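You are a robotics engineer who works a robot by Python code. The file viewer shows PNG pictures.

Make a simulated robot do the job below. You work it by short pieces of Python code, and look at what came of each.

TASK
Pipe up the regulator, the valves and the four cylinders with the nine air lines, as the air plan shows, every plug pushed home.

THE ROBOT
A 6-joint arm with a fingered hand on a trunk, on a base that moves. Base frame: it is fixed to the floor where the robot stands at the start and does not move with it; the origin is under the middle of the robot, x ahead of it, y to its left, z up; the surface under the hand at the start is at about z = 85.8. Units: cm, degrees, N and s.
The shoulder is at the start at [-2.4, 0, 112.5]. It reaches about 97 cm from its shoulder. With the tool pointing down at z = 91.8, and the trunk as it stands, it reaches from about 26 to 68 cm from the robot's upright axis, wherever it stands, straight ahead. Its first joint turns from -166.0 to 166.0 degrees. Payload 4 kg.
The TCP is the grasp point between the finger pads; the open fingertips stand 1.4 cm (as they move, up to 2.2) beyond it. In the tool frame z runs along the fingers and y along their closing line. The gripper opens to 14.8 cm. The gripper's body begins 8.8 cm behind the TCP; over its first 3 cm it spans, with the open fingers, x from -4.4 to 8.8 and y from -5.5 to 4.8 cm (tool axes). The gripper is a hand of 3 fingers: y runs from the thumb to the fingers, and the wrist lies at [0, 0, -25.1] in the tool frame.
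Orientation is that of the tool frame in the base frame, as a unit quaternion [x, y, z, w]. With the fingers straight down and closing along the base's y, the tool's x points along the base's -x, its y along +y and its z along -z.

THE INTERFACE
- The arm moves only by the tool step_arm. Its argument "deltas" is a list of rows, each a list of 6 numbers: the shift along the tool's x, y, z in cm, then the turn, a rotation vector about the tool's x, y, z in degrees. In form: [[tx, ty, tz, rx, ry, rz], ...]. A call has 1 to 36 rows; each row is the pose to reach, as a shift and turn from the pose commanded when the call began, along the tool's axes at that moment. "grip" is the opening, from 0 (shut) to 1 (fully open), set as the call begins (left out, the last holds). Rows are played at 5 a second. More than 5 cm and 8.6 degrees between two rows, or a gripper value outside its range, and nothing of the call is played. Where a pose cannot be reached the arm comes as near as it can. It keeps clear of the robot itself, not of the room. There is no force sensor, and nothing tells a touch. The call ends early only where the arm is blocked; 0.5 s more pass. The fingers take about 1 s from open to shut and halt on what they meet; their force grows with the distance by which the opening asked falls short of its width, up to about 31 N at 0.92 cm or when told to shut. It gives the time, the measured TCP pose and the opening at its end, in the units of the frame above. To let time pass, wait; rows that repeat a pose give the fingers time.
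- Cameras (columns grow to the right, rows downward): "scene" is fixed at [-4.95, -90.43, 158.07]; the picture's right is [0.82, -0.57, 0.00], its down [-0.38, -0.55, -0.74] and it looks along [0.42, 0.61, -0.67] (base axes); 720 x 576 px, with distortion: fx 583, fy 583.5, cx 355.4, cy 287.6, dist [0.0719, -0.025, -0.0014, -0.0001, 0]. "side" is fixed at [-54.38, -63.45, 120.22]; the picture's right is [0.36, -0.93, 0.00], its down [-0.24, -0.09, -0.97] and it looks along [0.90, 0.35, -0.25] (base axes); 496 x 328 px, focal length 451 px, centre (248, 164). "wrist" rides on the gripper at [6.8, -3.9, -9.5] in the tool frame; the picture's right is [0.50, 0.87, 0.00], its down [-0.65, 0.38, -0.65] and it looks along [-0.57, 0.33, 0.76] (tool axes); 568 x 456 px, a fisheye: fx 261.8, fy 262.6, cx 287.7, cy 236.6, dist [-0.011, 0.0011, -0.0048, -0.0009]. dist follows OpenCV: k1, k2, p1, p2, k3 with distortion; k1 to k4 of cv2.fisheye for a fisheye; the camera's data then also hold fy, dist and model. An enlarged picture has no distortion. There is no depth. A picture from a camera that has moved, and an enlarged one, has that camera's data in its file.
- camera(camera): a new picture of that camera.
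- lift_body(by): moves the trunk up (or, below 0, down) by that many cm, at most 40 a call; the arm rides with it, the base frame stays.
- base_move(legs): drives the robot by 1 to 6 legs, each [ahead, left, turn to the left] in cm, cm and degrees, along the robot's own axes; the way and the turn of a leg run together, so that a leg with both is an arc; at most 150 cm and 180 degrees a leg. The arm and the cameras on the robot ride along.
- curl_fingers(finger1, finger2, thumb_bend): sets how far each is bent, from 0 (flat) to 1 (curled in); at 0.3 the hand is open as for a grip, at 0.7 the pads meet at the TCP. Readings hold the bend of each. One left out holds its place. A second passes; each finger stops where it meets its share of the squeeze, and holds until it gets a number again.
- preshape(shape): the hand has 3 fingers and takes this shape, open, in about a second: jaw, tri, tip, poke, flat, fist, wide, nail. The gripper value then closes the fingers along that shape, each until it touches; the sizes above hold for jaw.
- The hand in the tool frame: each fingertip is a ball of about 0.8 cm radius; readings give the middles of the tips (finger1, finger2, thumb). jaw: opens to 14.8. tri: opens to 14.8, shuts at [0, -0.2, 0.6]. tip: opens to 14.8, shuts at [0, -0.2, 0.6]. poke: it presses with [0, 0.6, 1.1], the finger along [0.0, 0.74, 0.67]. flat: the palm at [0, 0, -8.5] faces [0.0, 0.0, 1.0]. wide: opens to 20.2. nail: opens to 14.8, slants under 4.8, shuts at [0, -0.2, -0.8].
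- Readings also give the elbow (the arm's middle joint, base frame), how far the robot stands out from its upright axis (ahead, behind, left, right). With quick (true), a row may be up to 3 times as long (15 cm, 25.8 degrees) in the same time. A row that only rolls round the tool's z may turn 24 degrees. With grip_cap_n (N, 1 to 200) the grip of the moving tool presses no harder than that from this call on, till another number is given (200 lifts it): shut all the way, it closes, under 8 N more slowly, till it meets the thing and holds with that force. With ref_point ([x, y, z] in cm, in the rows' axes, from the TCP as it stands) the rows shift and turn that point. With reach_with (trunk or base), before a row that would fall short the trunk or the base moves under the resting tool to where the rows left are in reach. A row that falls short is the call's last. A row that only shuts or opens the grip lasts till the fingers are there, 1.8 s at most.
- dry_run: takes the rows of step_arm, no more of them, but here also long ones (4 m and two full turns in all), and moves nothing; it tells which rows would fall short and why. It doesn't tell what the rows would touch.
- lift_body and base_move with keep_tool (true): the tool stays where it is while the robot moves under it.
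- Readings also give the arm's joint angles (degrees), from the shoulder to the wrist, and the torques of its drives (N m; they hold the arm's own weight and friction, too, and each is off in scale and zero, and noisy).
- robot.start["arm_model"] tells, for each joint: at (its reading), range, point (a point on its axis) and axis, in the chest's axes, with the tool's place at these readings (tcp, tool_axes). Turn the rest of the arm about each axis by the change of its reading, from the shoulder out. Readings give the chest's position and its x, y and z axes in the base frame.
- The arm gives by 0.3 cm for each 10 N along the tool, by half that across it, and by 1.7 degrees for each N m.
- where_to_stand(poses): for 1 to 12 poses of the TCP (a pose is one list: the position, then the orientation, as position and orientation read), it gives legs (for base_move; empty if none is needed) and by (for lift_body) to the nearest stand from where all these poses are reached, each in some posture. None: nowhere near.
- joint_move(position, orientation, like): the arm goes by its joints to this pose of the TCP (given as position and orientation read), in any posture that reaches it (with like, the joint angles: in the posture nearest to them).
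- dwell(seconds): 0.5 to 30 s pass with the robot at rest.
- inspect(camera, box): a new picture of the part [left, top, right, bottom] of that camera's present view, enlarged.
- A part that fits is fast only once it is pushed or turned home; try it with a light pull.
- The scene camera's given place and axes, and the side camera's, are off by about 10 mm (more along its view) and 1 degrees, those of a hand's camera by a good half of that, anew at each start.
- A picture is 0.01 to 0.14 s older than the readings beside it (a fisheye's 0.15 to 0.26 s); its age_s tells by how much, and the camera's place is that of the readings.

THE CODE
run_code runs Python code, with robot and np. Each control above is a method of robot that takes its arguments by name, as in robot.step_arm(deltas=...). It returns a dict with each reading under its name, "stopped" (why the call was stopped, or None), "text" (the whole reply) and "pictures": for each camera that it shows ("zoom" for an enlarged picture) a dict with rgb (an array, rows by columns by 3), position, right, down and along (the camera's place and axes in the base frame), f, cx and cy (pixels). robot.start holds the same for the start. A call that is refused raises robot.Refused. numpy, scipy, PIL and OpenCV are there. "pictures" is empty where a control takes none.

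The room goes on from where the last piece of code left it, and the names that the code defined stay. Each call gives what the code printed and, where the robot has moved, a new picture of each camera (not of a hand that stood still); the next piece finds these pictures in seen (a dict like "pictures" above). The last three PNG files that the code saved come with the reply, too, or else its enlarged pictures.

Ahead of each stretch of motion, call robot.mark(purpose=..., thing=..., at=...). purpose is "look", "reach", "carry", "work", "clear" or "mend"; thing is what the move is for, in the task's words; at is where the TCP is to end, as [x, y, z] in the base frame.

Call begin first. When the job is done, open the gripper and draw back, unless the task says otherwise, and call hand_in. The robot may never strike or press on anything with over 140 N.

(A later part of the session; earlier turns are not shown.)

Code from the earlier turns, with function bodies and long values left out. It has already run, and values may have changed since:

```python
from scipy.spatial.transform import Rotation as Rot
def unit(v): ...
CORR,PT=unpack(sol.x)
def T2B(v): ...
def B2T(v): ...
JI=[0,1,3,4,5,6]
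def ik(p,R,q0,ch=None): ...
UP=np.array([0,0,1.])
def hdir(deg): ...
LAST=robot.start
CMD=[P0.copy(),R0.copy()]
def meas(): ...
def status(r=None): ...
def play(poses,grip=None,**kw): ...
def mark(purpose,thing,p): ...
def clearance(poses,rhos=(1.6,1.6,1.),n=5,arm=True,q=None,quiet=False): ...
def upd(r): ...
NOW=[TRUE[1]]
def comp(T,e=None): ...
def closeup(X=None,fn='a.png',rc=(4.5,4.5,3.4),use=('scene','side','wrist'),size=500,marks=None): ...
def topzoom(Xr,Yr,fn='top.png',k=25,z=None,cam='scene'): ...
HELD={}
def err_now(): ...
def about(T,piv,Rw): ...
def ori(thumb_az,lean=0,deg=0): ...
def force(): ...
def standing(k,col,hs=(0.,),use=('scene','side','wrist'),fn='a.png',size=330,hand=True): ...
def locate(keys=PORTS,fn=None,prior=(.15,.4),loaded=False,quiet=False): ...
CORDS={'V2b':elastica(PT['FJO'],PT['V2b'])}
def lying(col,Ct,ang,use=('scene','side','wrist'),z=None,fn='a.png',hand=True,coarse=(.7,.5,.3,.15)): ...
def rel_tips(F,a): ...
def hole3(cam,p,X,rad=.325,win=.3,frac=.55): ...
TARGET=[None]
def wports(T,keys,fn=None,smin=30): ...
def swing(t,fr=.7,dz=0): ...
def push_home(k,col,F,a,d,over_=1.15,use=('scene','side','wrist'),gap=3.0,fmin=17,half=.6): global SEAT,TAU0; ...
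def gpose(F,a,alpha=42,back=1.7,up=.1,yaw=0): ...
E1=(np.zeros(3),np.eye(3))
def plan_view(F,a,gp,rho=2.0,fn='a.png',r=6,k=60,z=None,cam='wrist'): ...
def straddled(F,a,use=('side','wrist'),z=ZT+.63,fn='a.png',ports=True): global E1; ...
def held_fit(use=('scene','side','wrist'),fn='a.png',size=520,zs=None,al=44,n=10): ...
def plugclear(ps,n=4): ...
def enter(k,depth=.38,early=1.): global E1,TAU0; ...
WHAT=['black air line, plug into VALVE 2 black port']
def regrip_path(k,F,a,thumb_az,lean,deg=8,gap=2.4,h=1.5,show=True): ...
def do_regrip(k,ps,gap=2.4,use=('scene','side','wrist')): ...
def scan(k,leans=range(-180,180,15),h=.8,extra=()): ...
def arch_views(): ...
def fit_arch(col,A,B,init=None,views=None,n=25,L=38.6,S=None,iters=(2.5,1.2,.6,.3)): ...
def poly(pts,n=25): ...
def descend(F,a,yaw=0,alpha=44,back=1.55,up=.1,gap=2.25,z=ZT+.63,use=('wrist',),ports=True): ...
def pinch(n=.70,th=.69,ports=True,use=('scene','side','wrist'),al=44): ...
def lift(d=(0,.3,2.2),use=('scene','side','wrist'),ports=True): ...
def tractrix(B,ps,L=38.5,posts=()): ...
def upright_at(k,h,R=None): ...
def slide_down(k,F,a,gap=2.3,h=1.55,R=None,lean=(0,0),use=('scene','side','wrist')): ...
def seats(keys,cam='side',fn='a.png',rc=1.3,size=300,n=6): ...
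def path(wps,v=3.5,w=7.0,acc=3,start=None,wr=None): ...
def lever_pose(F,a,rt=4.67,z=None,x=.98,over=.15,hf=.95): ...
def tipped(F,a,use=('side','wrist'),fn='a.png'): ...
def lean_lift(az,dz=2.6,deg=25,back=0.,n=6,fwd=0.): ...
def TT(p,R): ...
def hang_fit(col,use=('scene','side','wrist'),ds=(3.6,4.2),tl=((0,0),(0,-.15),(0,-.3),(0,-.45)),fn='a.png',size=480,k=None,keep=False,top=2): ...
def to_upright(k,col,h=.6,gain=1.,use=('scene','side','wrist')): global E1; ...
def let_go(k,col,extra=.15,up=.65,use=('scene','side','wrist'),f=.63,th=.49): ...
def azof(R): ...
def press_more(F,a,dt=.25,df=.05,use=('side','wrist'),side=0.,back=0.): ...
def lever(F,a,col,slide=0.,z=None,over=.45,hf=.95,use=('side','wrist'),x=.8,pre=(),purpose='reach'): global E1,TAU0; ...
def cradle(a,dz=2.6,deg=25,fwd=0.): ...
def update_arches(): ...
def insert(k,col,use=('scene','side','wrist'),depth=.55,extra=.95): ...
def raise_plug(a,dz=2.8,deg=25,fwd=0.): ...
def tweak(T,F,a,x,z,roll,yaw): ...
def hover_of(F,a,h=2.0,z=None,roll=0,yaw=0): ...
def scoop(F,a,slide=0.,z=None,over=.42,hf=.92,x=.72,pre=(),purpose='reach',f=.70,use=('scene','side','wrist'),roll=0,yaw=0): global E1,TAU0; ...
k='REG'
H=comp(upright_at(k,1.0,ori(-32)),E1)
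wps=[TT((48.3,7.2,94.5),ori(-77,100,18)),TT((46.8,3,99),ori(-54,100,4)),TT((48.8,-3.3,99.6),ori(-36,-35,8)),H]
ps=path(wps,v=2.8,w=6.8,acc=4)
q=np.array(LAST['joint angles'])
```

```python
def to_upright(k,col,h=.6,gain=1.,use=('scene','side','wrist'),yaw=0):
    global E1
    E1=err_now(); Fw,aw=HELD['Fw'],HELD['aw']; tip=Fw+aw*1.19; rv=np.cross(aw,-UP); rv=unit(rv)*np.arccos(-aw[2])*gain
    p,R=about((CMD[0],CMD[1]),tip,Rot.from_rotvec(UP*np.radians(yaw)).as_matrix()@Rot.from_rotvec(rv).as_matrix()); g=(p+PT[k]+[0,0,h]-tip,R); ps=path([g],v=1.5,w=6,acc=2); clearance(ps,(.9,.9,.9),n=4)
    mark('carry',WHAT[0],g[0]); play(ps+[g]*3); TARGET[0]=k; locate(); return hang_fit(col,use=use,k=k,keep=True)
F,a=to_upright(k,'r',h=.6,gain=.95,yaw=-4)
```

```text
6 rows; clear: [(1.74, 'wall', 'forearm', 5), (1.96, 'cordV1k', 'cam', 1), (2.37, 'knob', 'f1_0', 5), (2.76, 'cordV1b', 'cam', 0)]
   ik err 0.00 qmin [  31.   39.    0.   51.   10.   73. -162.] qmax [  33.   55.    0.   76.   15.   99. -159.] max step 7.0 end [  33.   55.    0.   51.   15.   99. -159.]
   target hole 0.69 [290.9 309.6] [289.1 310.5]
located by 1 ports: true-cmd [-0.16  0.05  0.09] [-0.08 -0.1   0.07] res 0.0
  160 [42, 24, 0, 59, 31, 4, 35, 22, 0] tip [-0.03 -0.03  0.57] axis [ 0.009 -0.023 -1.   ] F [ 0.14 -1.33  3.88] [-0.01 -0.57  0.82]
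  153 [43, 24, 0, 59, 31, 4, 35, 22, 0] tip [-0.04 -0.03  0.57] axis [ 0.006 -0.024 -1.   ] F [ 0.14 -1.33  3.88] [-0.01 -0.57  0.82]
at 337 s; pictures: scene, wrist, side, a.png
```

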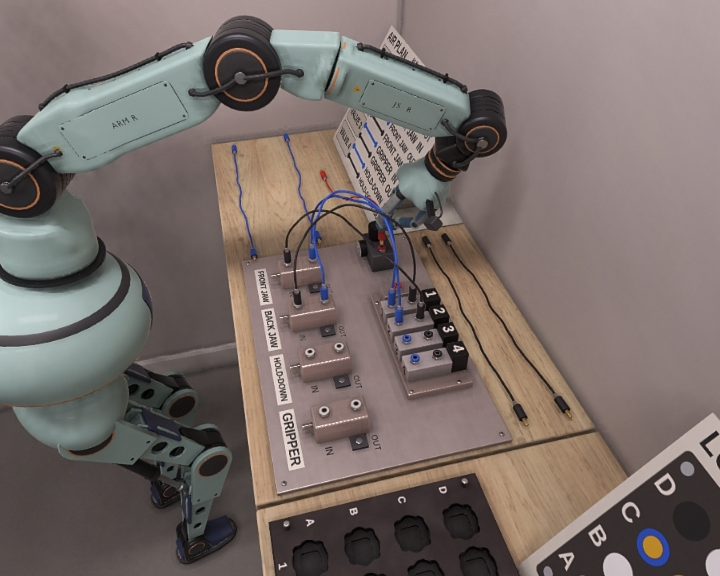

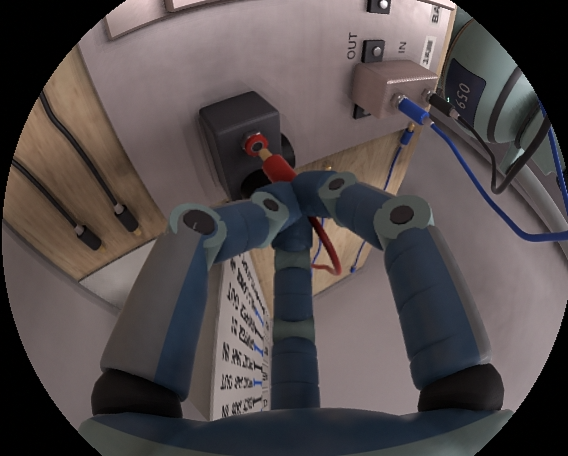

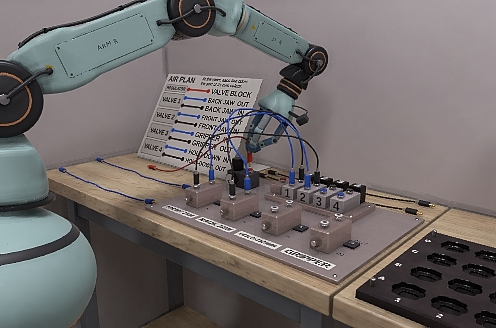

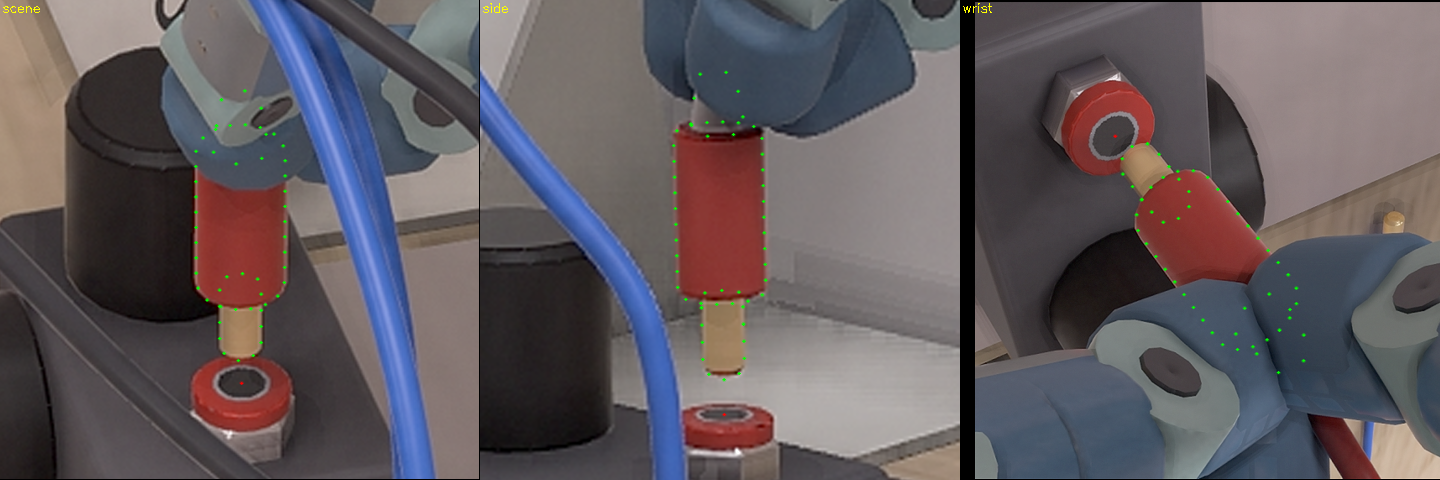

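```python
F,a=insert(k,'r',extra=.6)
```

```text
tips [[0.84, 0.15, 0.61], [-0.58, 0.22, 0.78], [-0.04, -0.13, 0.46]] force [-0.1  0.   2.9]
  96 [38, 7, 0, 57, 13, 4, 34, 5, 0] tip-port [-0.07 -0.05 -0.4 ] axis [-0.06  -0.055 -0.997]
  96 [38, 7, 0, 57, 13, 4, 34, 5, 0] tip-port [-0.07 -0.05 -0.4 ] axis [-0.059 -0.054 -0.997]
  95 [38, 6, 0, 57, 13, 4, 34, 4, 0] tip-port [-0.07 -0.05 -0.41] axis [-0.06  -0.055 -0.997]
t 340.7 stopped None TCP(table) [53.02 -7.16 94.64] err [-0.03 -0.11  0.68] [-0.07  0.08  0.2 ] gap 0.0 bend [0.7, 0.7, 0.7]
   tips [[0.78, 0.46, 0.63], [-0.58, 0.22, 0.78], [-0.01, 0.15, 0.42]] q [33.4, 58.4, 0.0, 48.2, 16.1, 100.1, -159.3] tau [-0.24, -18.17, -0.15, -2.17, 0.0, -1.69, -0.03]
push [-1.6 -1.3 14.3]
REG face - port [-0.07  0.03  0.07] axis [-0.083 -0.074 -0.994] [39, 0, 0, 57, 0, 3, 36, 0, 0] score 86
at 341 s; pictures: scene, wrist, side, b.png, a.png
```

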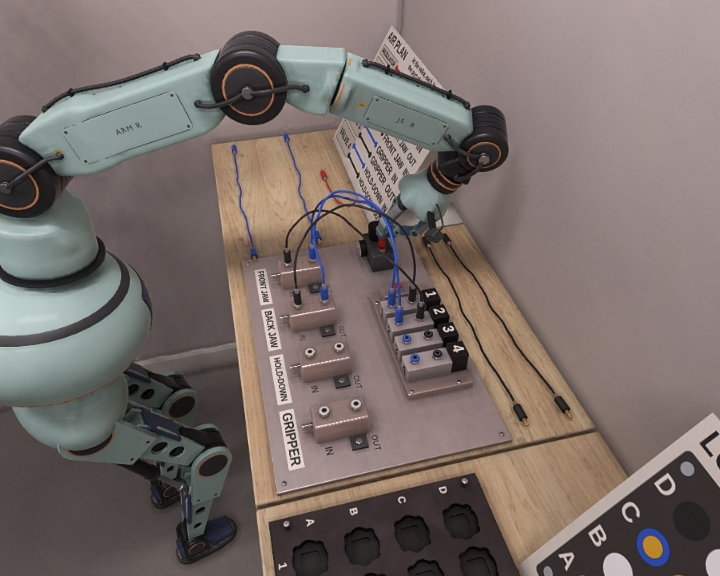

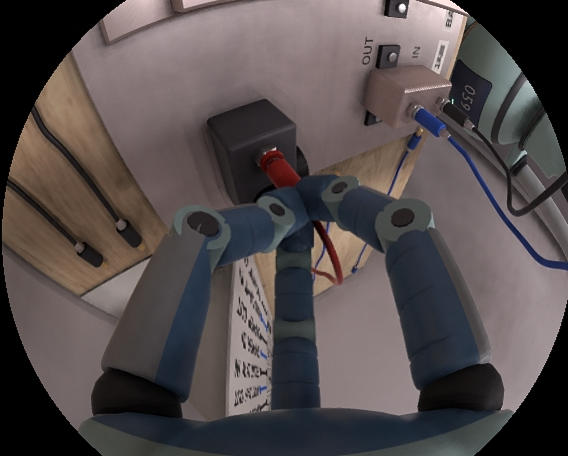

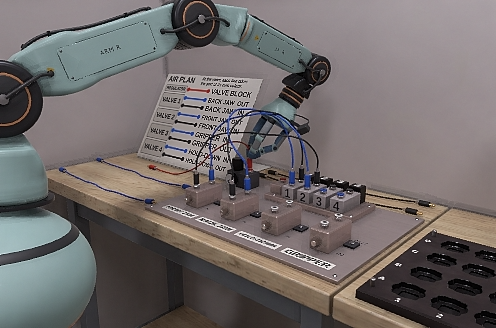

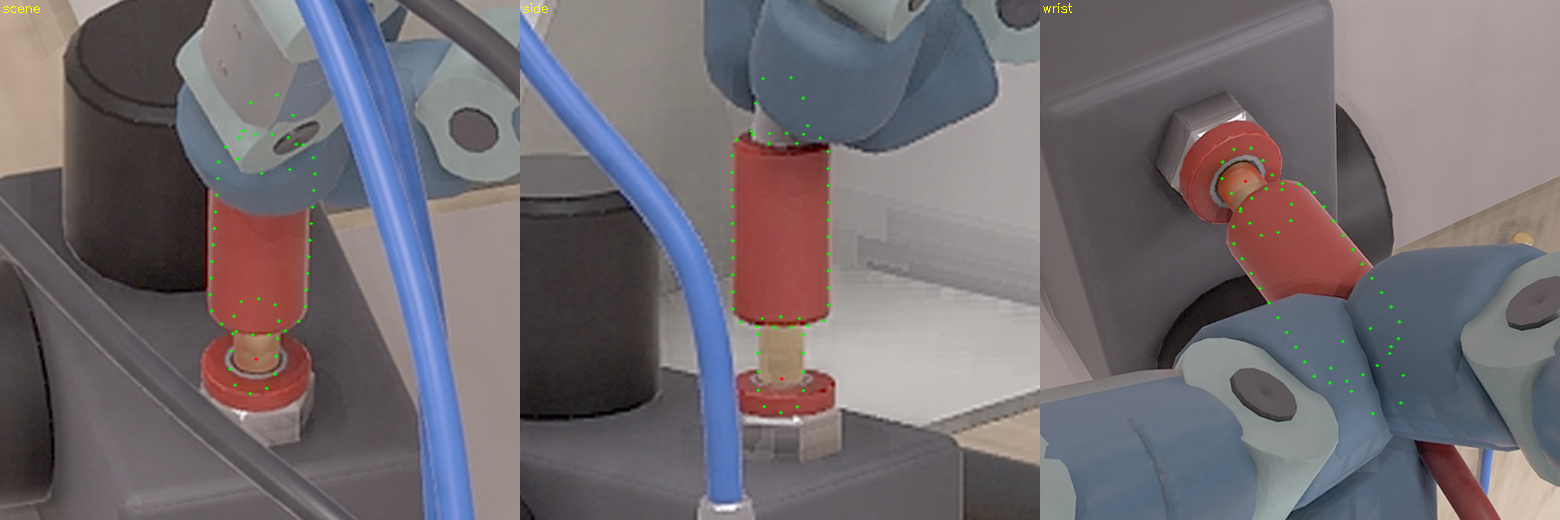

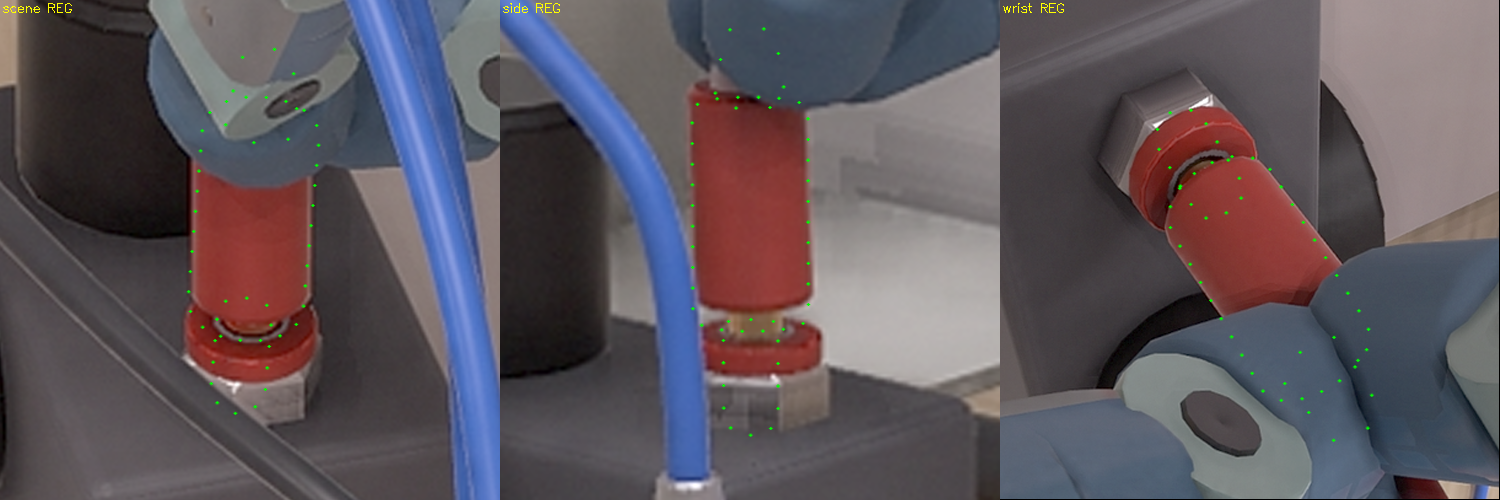

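```python
p0,R=CMD[0].copy(),CMD[1].copy(); ps=[(p0+T2B([.03,-.03,-1])*d,R) for d in(.3,.6,.6,.6)]; mark('work',WHAT[0],ps[-1][0]); play(ps); status(); print(force())
NOW[0]=meas(); F,a=standing(k,'r',(0.,.15,.3),('scene','side'),size=500); closeup(PT[k]+[0,0,1],fn='b.png',rc=(2.5,2.5,2.5))
```

```text
t 341.9 stopped None TCP(table) [53.14 -7.09 94.29] err [ 0.07 -0.03  0.93] [0.24 0.27 0.3 ] gap 0.0 bend [0.7, 0.7, 0.7]
   tips [[0.78, 0.46, 0.63], [-0.6, 0.38, 0.85], [-0.03, 0.21, 0.31]] q [33.5, 58.7, 0.0, 48.2, 16.3, 99.9, -159.6] tau [0.44, -14.26, -0.34, -0.89, -0.9, -2.39, -0.07]
[-0.4  0.9 20.6]
REG face - port [-0.06  0.02 -0.05] axis [-0.068 -0.077 -0.995] [37, 0, 0, 55, 0, 3] score 68
at 342 s; pictures: scene, wrist, side, a.png, b.png
```

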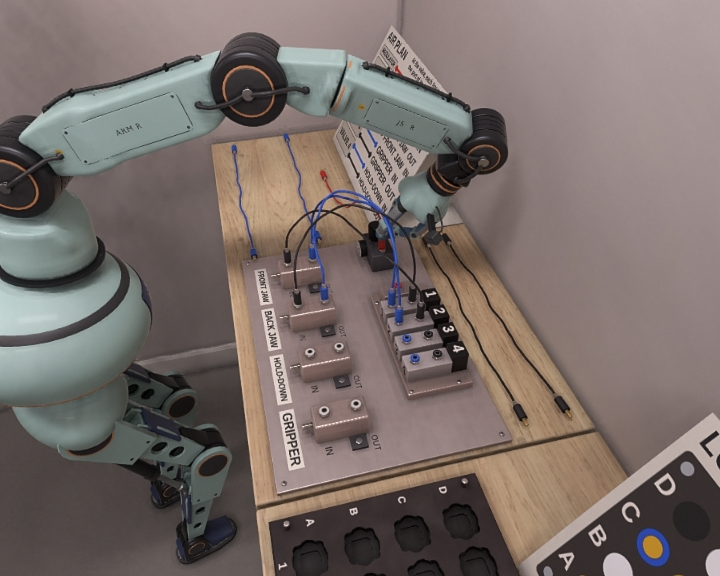

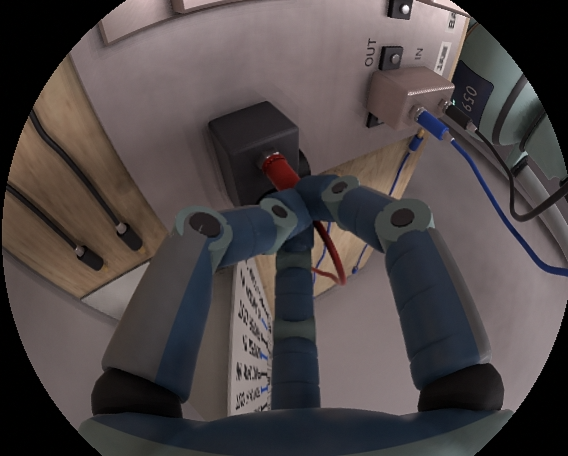

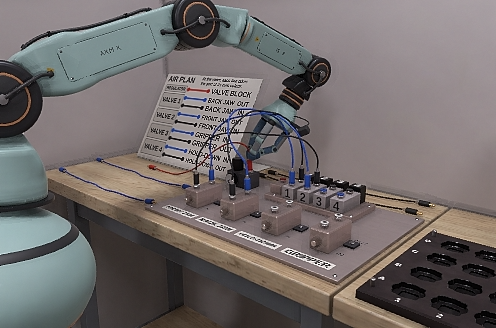

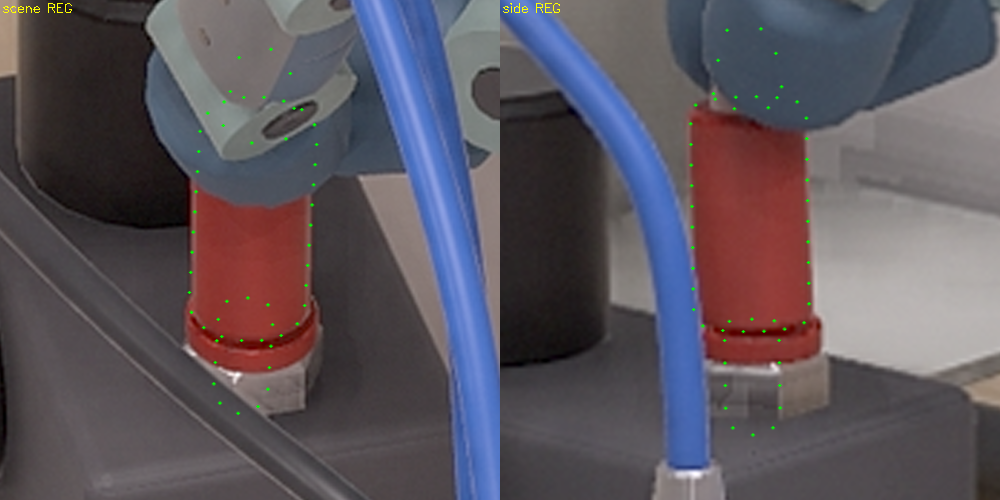

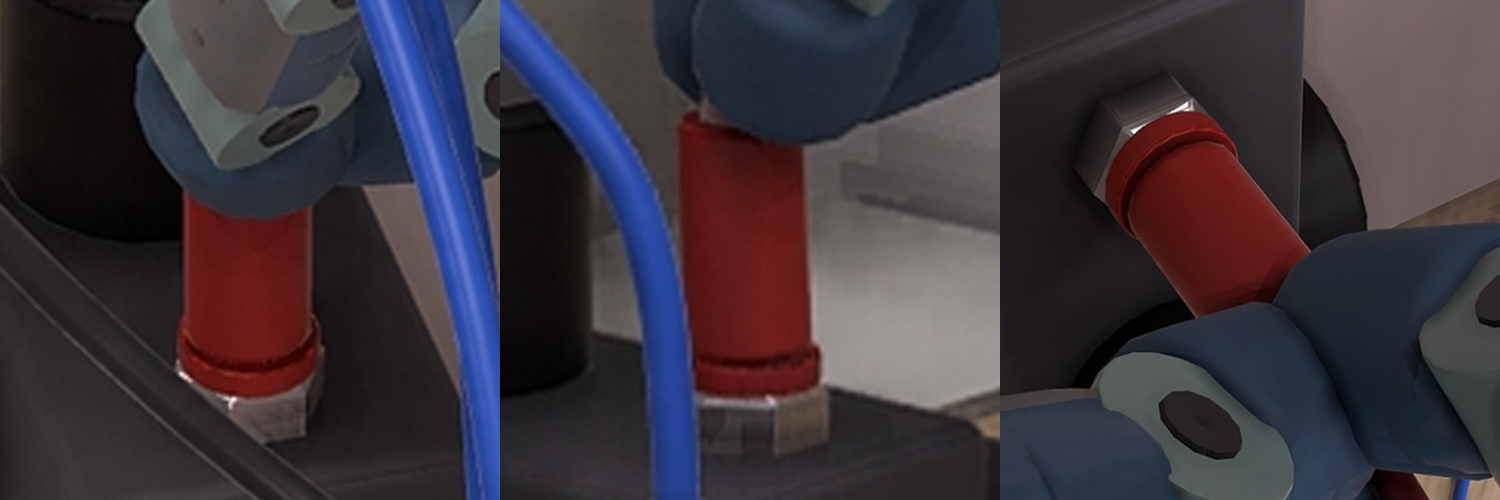

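```python
b,_=clearance([(NOW[0][0],NOW[0][1])],(2.1,2.1,4.7),arm=False)
F,a=let_go('REG','r',extra=0,up=.9); topzoom((38,58),(10,36),fn='b.png',k=36)
```

```text
1 rows; clear: [(0.5, 'knob', 'f1_0', 0), (1.62, 'reg', 'f2_0', 0), (1.79, 'wall', 'wrist', 0), (2.05, 'cordV1k', 'cam', 0), (2.87, 'portREG', 'f0_0', 0)]
[[1.83, 1.01, 0.59], [-1.79, 1.04, 0.6], [0.01, -4.49, 0.65]]
REG face - port [-0.07 -0.06 -0.12] axis [-0.054 -0.054 -0.997] [44, 0, 0, 56, 0, 0, 60, 0, 8] score 106
at 344 s; pictures: scene, wrist, side, a.png, b.png
```

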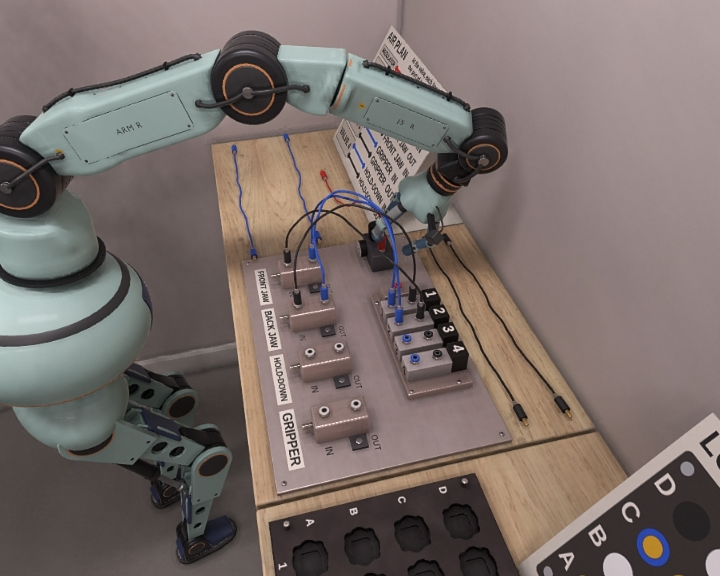

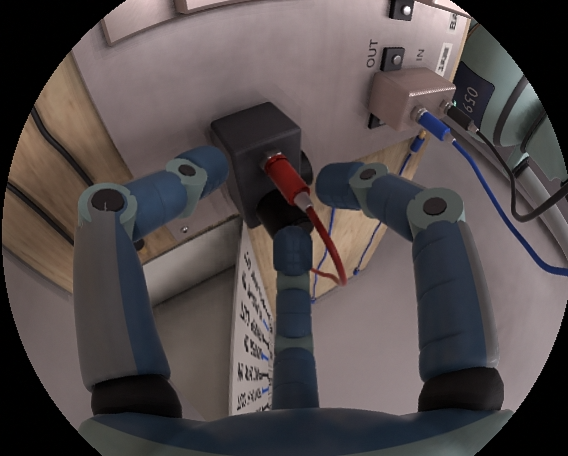

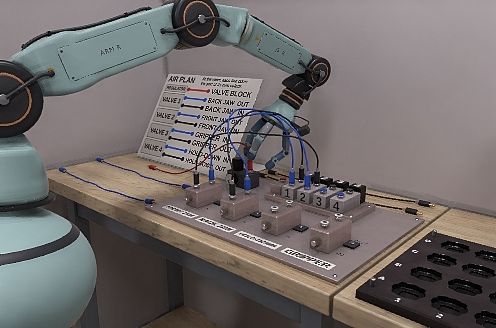

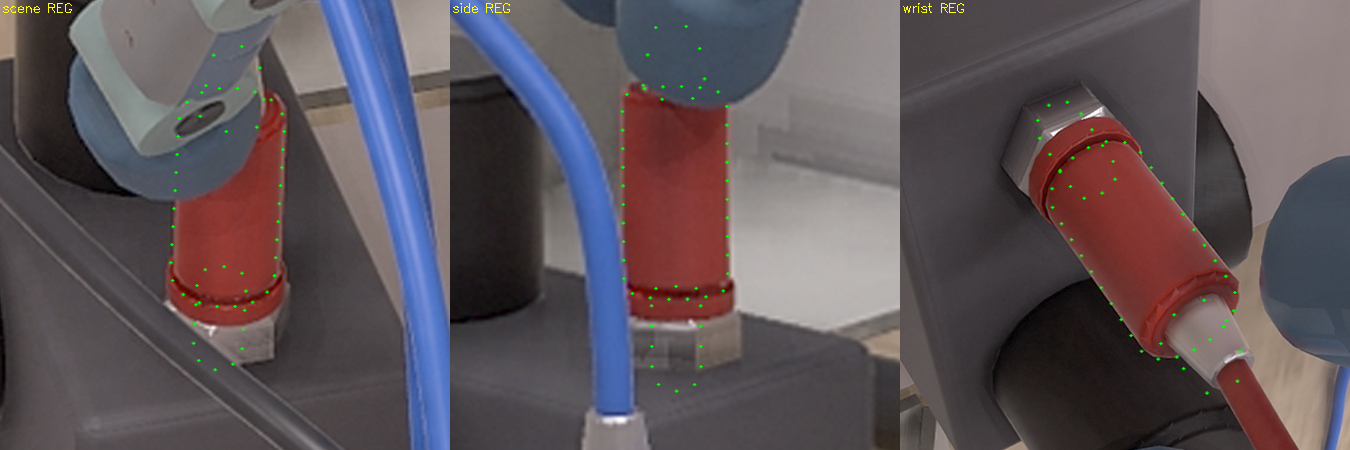

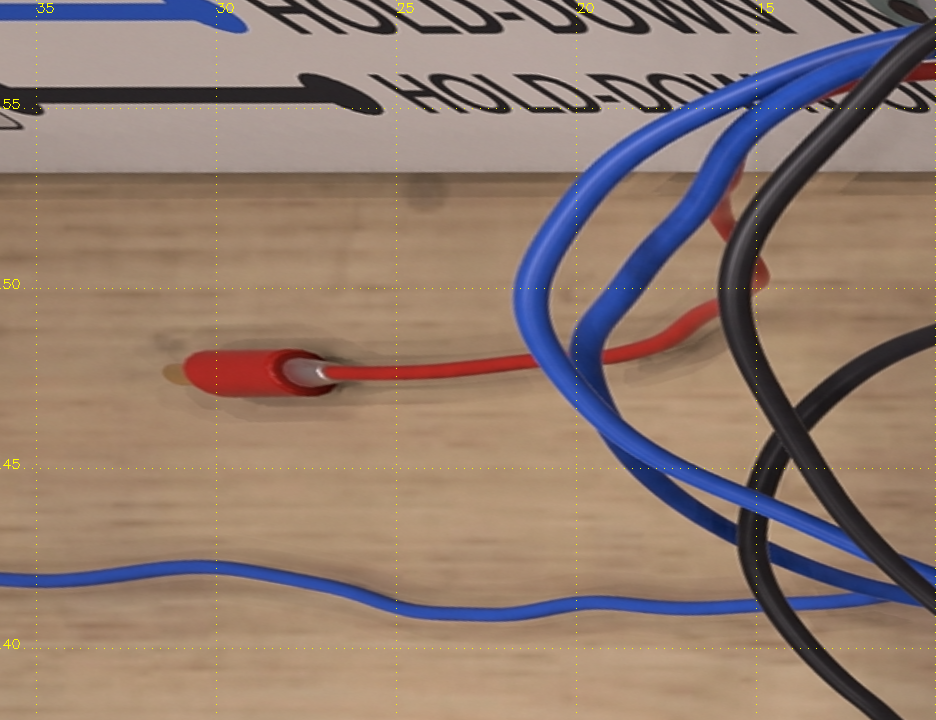

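```python
Fr,ar=lying('r',(47.65,29),90,use=('scene','side'),hand=False,fn='b.png',coarse=(.4,.25,.15))
Hh=hover_of(Fr,ar,h=1.8)
CORDS['tmp']=poly([(51.9,-6.5,94),(51.7,-6,97),(50.5,-2.5,99),(49,2,96),(48.6,8,90),(48.6,15,86.5),(47.8,22,85.6),(47.65,26.5,85.7)])
wps=[TT((55.5,-8.7,97.5),CMD[1]),TT((56,-7.5,103),ori(-55,-36,20)),TT((52.5,-1,105),ori(-105,0,5)),TT((48.5,10,102),ori(-165)),TT((47,21,95),ori(-228)),Hh]
ps=path(wps,v=4.5,w=8.3,acc=3); b,q=clearance(ps,(2.07,2.1,4.6),n=8)
```

```text
front [47.64 29.91 85.76] dir 90.3 [60, 15, 1, 58, 16, 2] score 122
34 rows; clear: [(-0.35, 'wall', 'forearm', 2), (0.62, 'plugREG', 'f0_0', 0), (0.76, 'cordtmp', 'f0_0', 0), (1.11, 'knob', 'f1_0', 0), (2.2, 'cordV1k', 'cam', 0), (2.22, 'reg', 'f2_0', 0), (2.28, 'table', 'f1_0', 33), (3.32, 'portREG', 'f0_0', 0)]
   ik err 0.00 qmin [  -6.   21.    0.   35.   -0.   43. -159.] qmax [ 35.  62.   0.  97.  16. 108. 116.] max step 11.0 end [ -6.  38.   0.  90.   1.  43. 116.]
at 344 s; pictures: b.png
```

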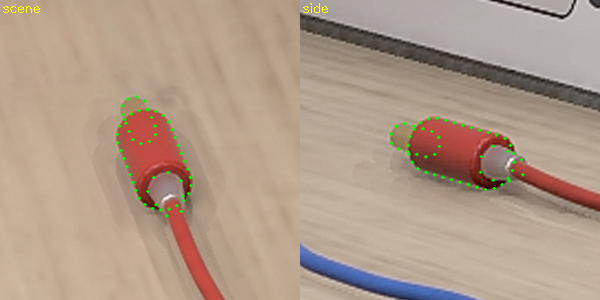

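```python
wps=[TT((55.2,-8.5,97.2),ori(-38,-33,26)),TT((56,-7.5,103),ori(-58,-36,15)),TT((52.5,-1,105),ori(-105,0,4)),TT((48.5,10,102),ori(-165)),TT((47,21,95),ori(-228)),Hh]
ps=path(wps,v=4.5,w=8.3,acc=3); b,q=clearance(ps,(2.07,2.1,4.6),n=8); assert b['wall'][0]>1
WHAT[0]='second plug of the red line'; mark('reach',WHAT[0],Hh[0])
r=play(ps+[Hh]*2); status(); TARGET[0]=None; locate()
Fr,ar=lying('r',B2T(Fr-ar*1.2)[:2],90,fn='a.png',coarse=(.2,.15)); rel_tips(Fr,ar)
seats(['FJO','FJI','BJO','BJI','REG','V1b','V1k','V2b','V2k'],fn='b.png',n=5,size=340)
```

```text
33 rows; clear: [(0.6, 'plugREG', 'f0_0', 0), (0.75, 'cordtmp', 'f0_0', 0), (1.06, 'knob', 'f1_0', 0), (1.43, 'wall', 'forearm', 1), (2.1, 'cordV1k', 'cam', 0), (2.28, 'table', 'f1_0', 32), (2.29, 'reg', 'f2_0', 0), (3.28, 'portREG', 'f0_0', 0)]
   ik err 0.00 qmin [  -6.   21.    0.   49.   -0.   43. -159.] qmax [ 34.  57.   0.  97.  16.  99. 116.] max step 11.0 end [ -6.  38.   0.  90.   1.  43. 116.]
t 351.0 stopped None TCP(table) [47.42 25.95 88.79] err [-0.23 -0.01 -0.04] [ 0.14 -0.21  0.25] gap 4.49 bend [0.63, 0.63, 0.49]
   tips [[1.83, 1.01, 0.59], [-1.79, 1.04, 0.6], [-0.03, -4.67, 0.61]] q [-6.6, 37.9, 0.0, 90.6, 1.1, 42.9, 116.4] tau [-0.99, -22.29, -0.22, -3.89, 0.11, -0.17, -0.11]
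located by 0 ports: true-cmd [-0.19  0.02  0.02] [-0.08 -0.1   0.07] res None
front [47.71 29.92 85.74] dir 90.7 [46, 15, 1, 37, 17, 2, 63, 36, 16] score 144
tips along [-4.93 -4.94  0.76] side [ 1.53 -2.09 -0.3 ] up [2.53 2.51 2.64] z [88.23 88.22 88.39]
at 351 s; pictures: scene, wrist, side, a.png, b.png
```

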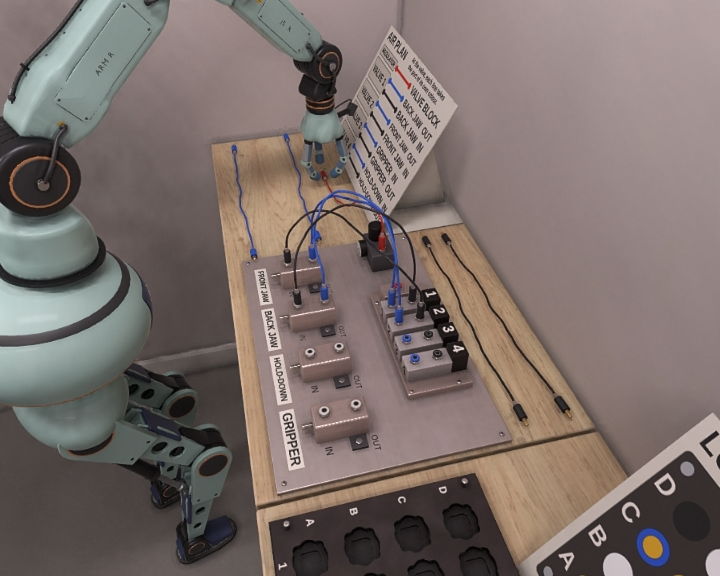

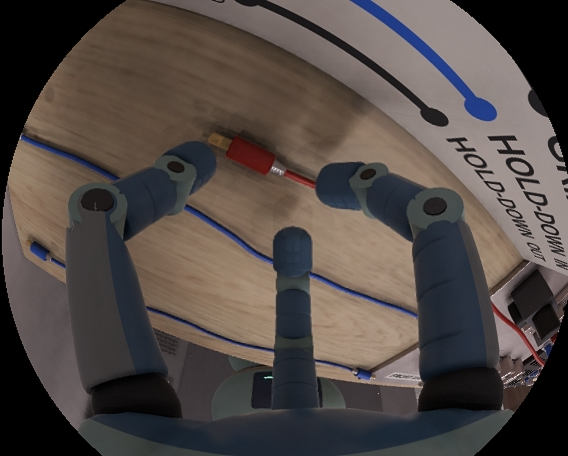

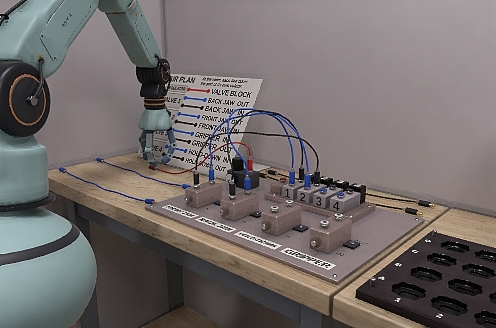

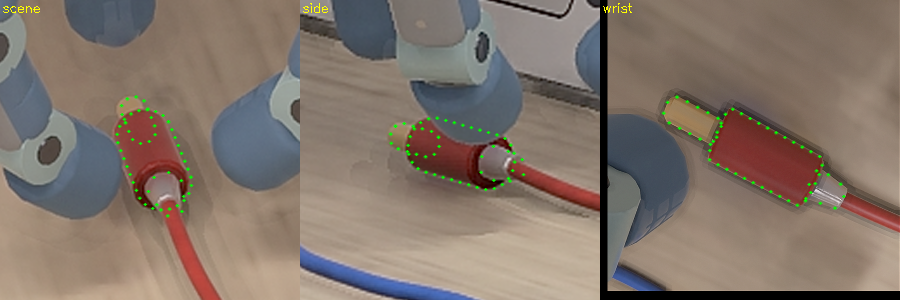

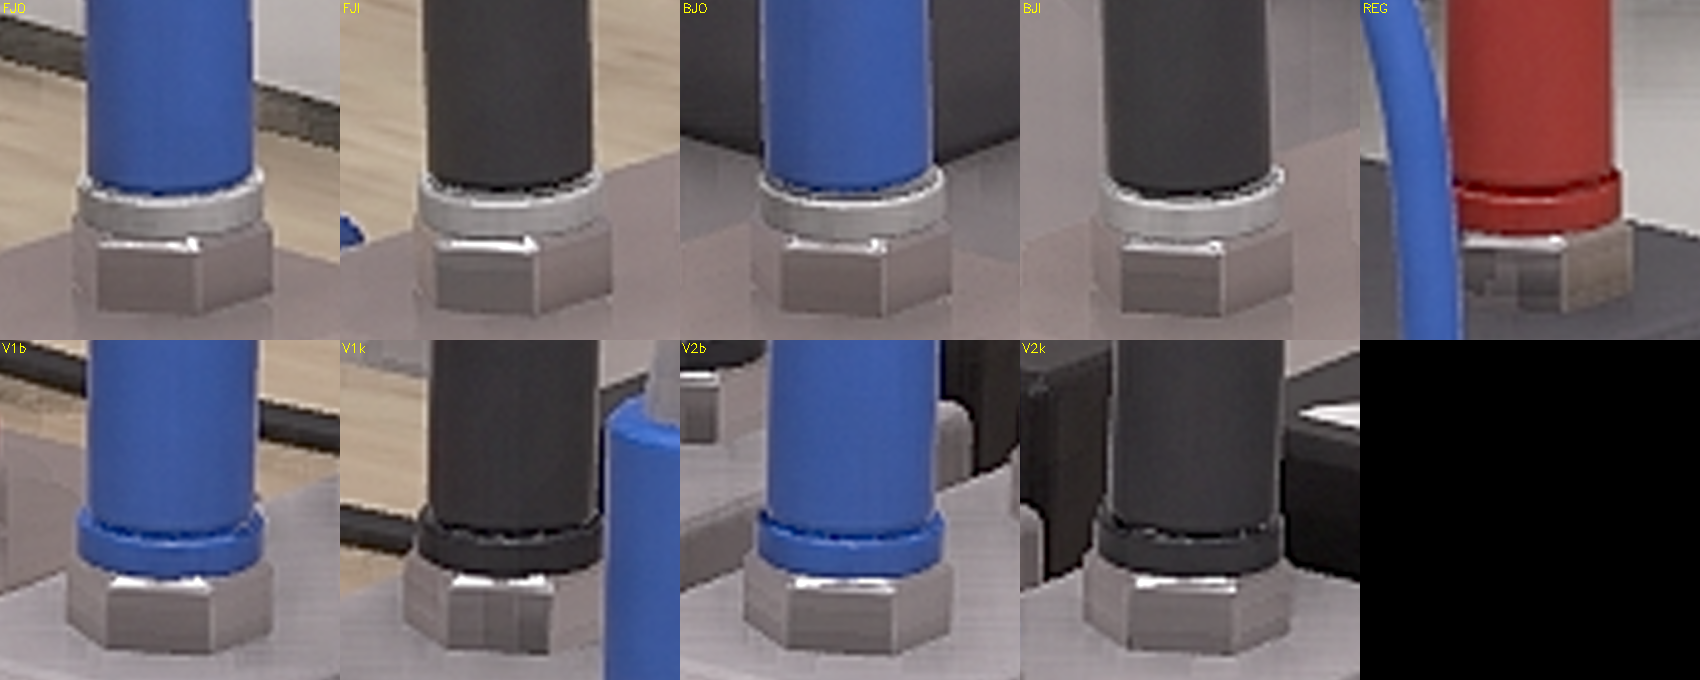

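```python
F,a=scoop(Fr,ar,over=.40)
```

```text
pressed [[1.83, 1.01, 0.59], [-1.79, 1.04, 0.6], [-0.03, -4.67, 0.61]]
force [0.3 0.3 0.3] [[0.89, 0.39, 0.72], [-0.77, 0.43, 0.7], [0.0, -4.86, 0.57]]
  106 [44, 0, 0, 16, 8, 0, 64, 10, 15] [47.7  29.55 85.61] pitch 10.5
tips along [-4.   -4.08  1.08] side [ 1.03 -0.63  0.04] up [-0.29 -0.29  0.96] z [86.06 86.08 86.36]
at 354 s; pictures: scene, wrist, side, a.png
```

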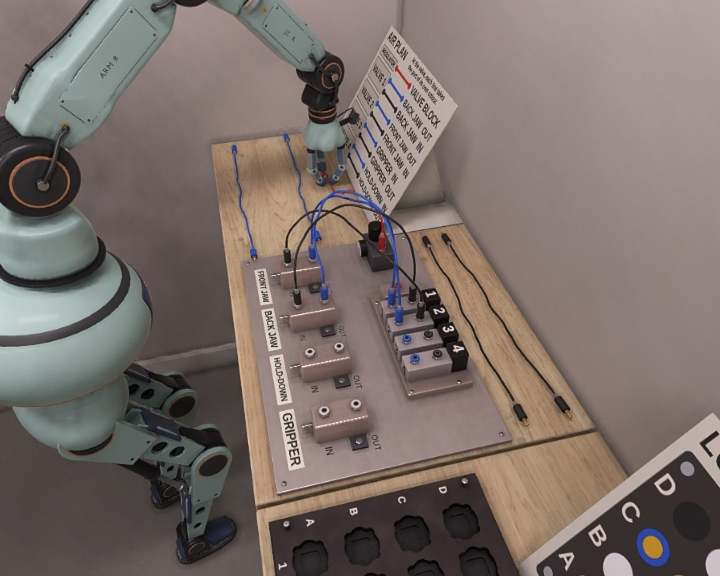

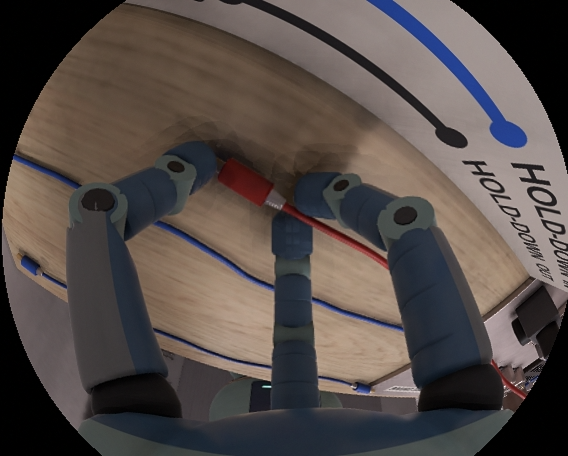

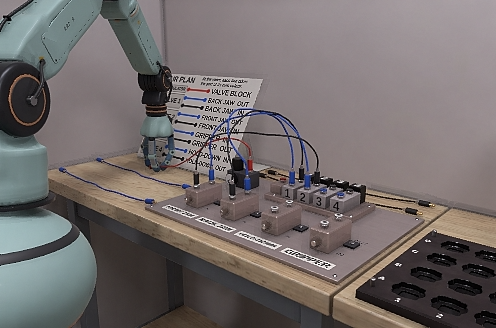

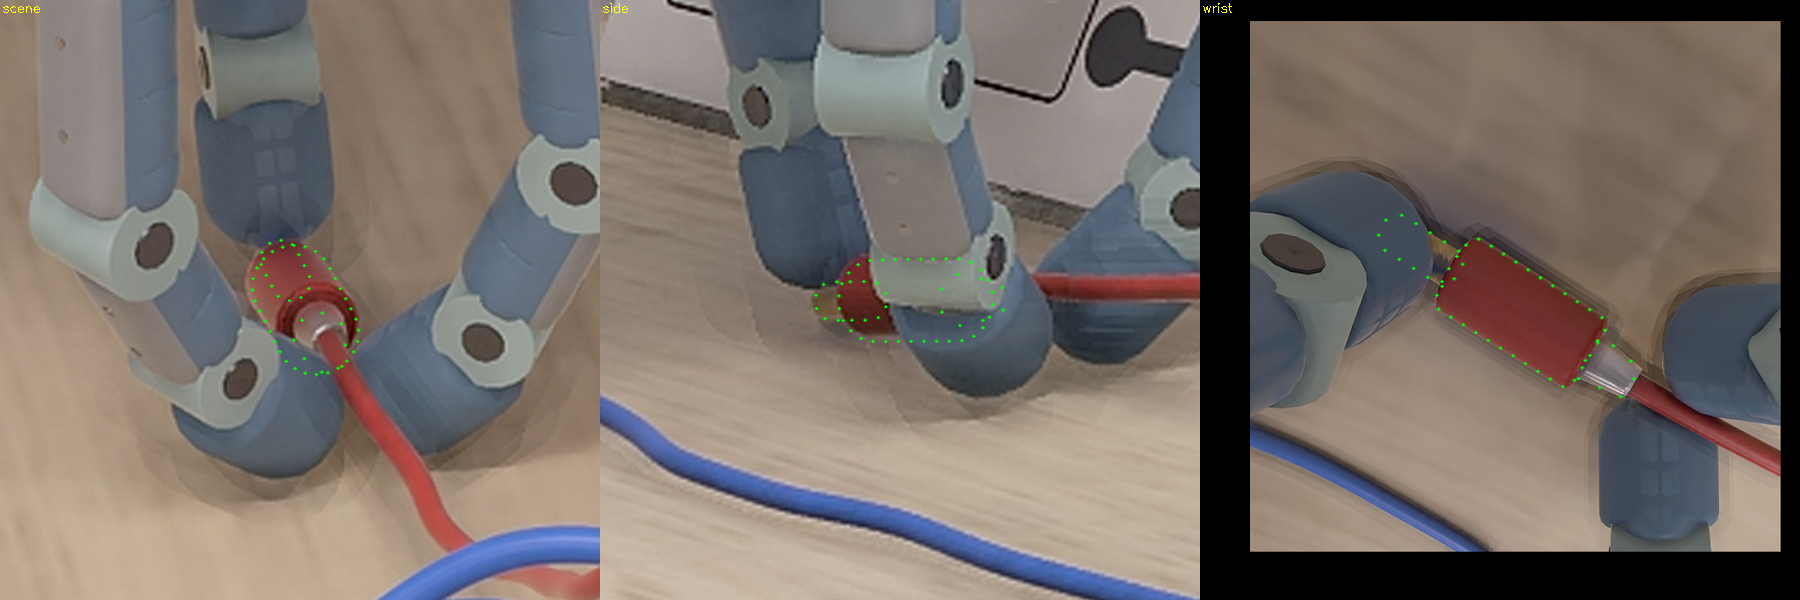

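```python
CORDS.pop('tmp'); raise_plug(hdir(90.5),deg=28)
```

```text
[[0.83, 0.34, 0.57], [-0.77, 0.43, 0.7], [-0.03, -4.79, 0.61]] [5.3, 36.1, 0.0, 99.9, 50.1, 39.4, 64.6]
at 356 s; pictures: scene, wrist, side, a.png
```

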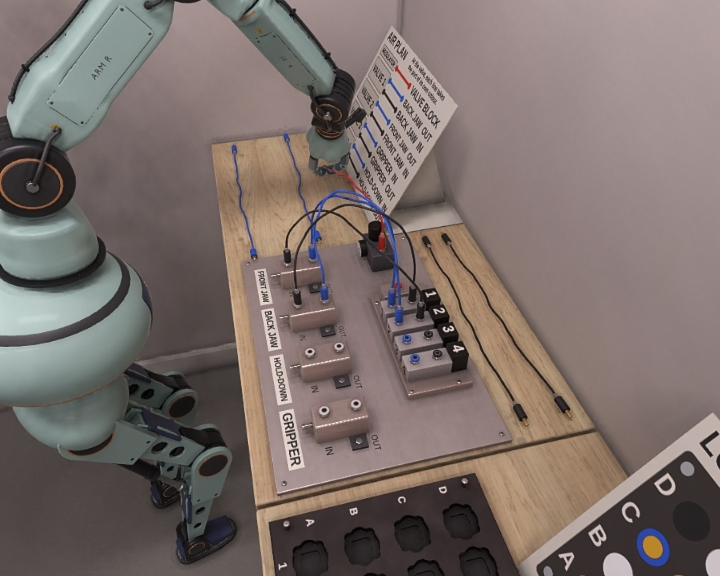

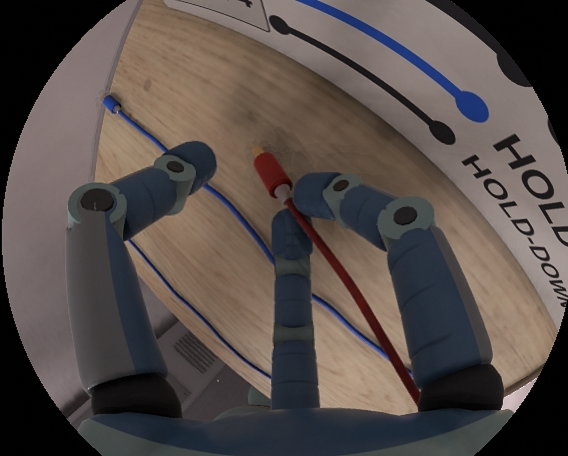

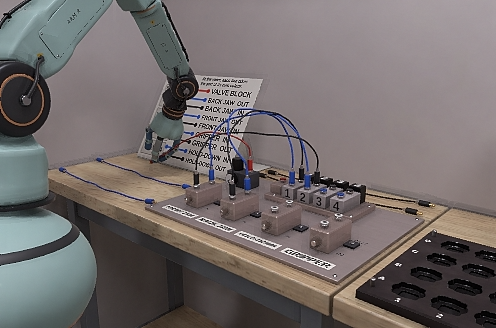

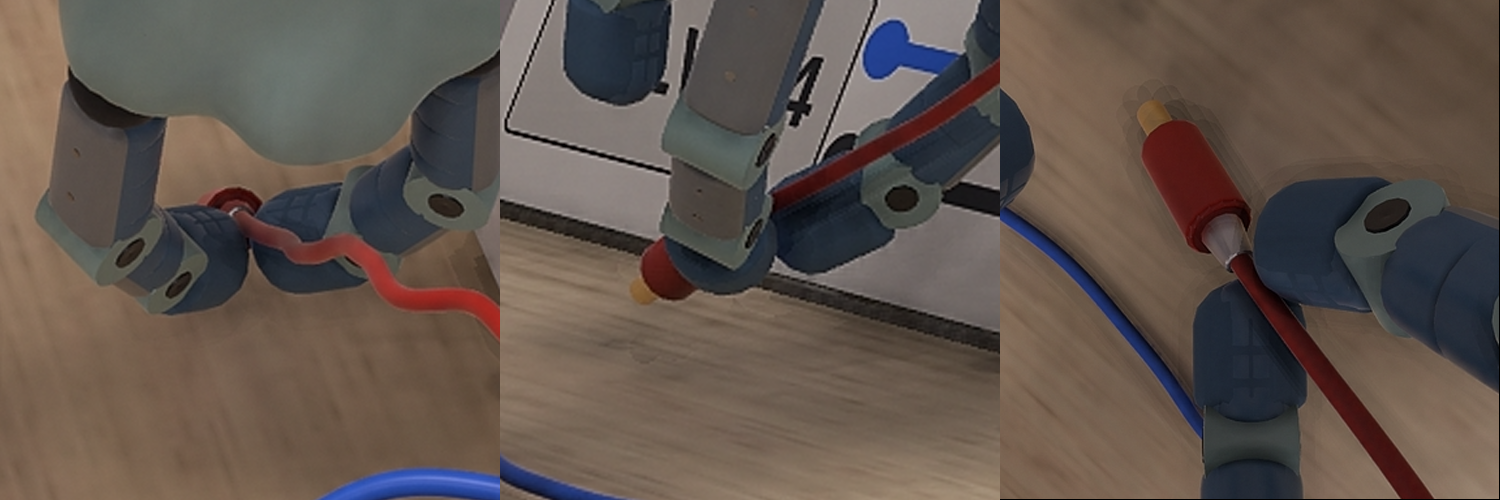

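```python
r=upd(robot.curl_fingers(thumb_bend=.705)); print(LAST['fingertips']); NOW[0]=(CMD[0]+E1[0],E1[1]@CMD[1])
F,a=hang_fit('r',use=('side','wrist'),ds=(3.6,4.1),tl=((0,0),(0,-.2),(0,-.4)),size=400)
HELD.update(F=np.array([0.1,-.4,4.25]),a=unit(np.array([0,-.15,.99])),col='r'); k='VB'; q=np.array([38,40,0,80,7,60,140.])
for az in(0,10,20,30,45,60):
    T_=upright_at(k,-1.2,ori(az)); b,q_=clearance([T_],(.8,.8,.8),quiet=True,q=q); print(az,q_[JI].round(0),round(ik(*T_,q)[1],2),sorted([(v[0],kk,v[1]) for kk,v in b.items()])[:5])
H=comp(upright_at(k,1.1,ori(18)),E1)
wps=[TT((48,22,96),ori(88,270,18)),TT((50.5,12,103),ori(80,270,5)),TT((56,2,105),ori(58)),TT((59.5,-8,103.5),ori(32,20,3)),TT((56.5,-15,99.3),ori(20,18,7)),H]
ps=path(wps,v=3.6,w=6.5,acc=4); b,q=clearance(ps,(.9,.9,.9),n=7); plugclear(ps,5)
```

```text
[[0.81, 0.57, 0.65], [-0.87, 0.46, 0.67], [0.01, -0.86, 0.65]]
  58 [31, 19, 0, 30, 16, 0] tip [47.78 29.38 85.44] axis [ 0.004  0.671 -0.742] F [ 0.03 -0.69  4.2 ] [ 0.01 -0.22  0.98]
  58 [31, 19, 0, 30, 16, 0] tip [47.79 29.38 85.45] axis [ 0.004  0.671 -0.742] F [ 0.03 -0.69  4.2 ] [ 0.01 -0.22  0.98]
0 [ 37.  40.  78.   2.  64. 162.] 0.0 [(-0.83, 'cordV1k', 'palm'), (-0.67, 'cordV1b', 'palm'), (-0.45, 'cordV2b', 'palm'), (1.63, 'plugV1b', 'f0_4'), (2.08, 'plugV1k', 'f0_4')]
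10 [ 37.  39.  79.   1.  63. 154.] 0.0 [(-1.04, 'cordV1k', 'palm'), (-0.63, 'cordV1b', 'palm'), (-0.5, 'cordV2b', 'palm'), (1.73, 'plugV1k', 'f0_4'), (1.76, 'plugV1b', 'f0_4')]
20 [ 36.  39.  80.  -1.  62. 145.] 0.0 [(-1.21, 'cordV1k', 'palm'), (-0.54, 'cordV2b', 'palm'), (-0.53, 'cordV1b', 'palm'), (1.45, 'plugV1k', 'f0_4'), (1.99, 'plugV1b', 'f0_4')]
30 [ 36.  38.  81.  -2.  60. 137.] 0.0 [(-1.32, 'cordV1k', 'palm'), (-0.5, 'cordV2b', 'palm'), (-0.44, 'cordV1b', 'palm'), (1.26, 'plugV1k', 'f0_4'), (2.31, 'plugV1b', 'f0_4')]
45 [ 35.  37.  84.  -4.  58. 123.] 0.0 [(-1.28, 'cordV1k', 'palm'), (-0.63, 'cordV1b', 'palm'), (-0.33, 'cordV2b', 'palm'), (1.23, 'plugV1k', 'f0_4'), (2.6, 'cordV2k', 'f1_11')]
60 [ 35.  36.  86.  -5.  55. 110.] 0.0 [(-1.32, 'cordV1b', 'palm'), (-1.19, 'cordV1k', 'palm'), (-0.78, 'cordV2b', 'palm'), (1.5, 'plugV1k', 'f0_4'), (1.98, 'cordV2k', 'f1_11')]
21 rows; clear: [(-0.76, 'cordV1k', 'f0_9', 19), (0.77, 'cordV1b', 'f0_6', 20), (0.9, 'cordV2b', 'palm', 20), (2.84, 'plugV1k', 'f0_2', 20), (2.85, 'wall', 'cam', 14), (2.93, 'cordV2k', 'f0_8', 20), (3.26, 'plan', 'cam', 10)]
   ik err 0.00 qmin [ 5. 23.  0. 63. -0. 40. 67.] qmax [ 36.  41.   0. 100.  49.  74. 147.] max step 10.0 end [ 36.  38.   0.  78.  -0.  65. 147.]
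   plug: [(0.52, 'table'), (1.17, 'portVB'), (1.42, 'valves'), (3.34, 'sol'), (3.77, 'portV1k')]
at 357 s; pictures: scene, wrist, side, a.png
```

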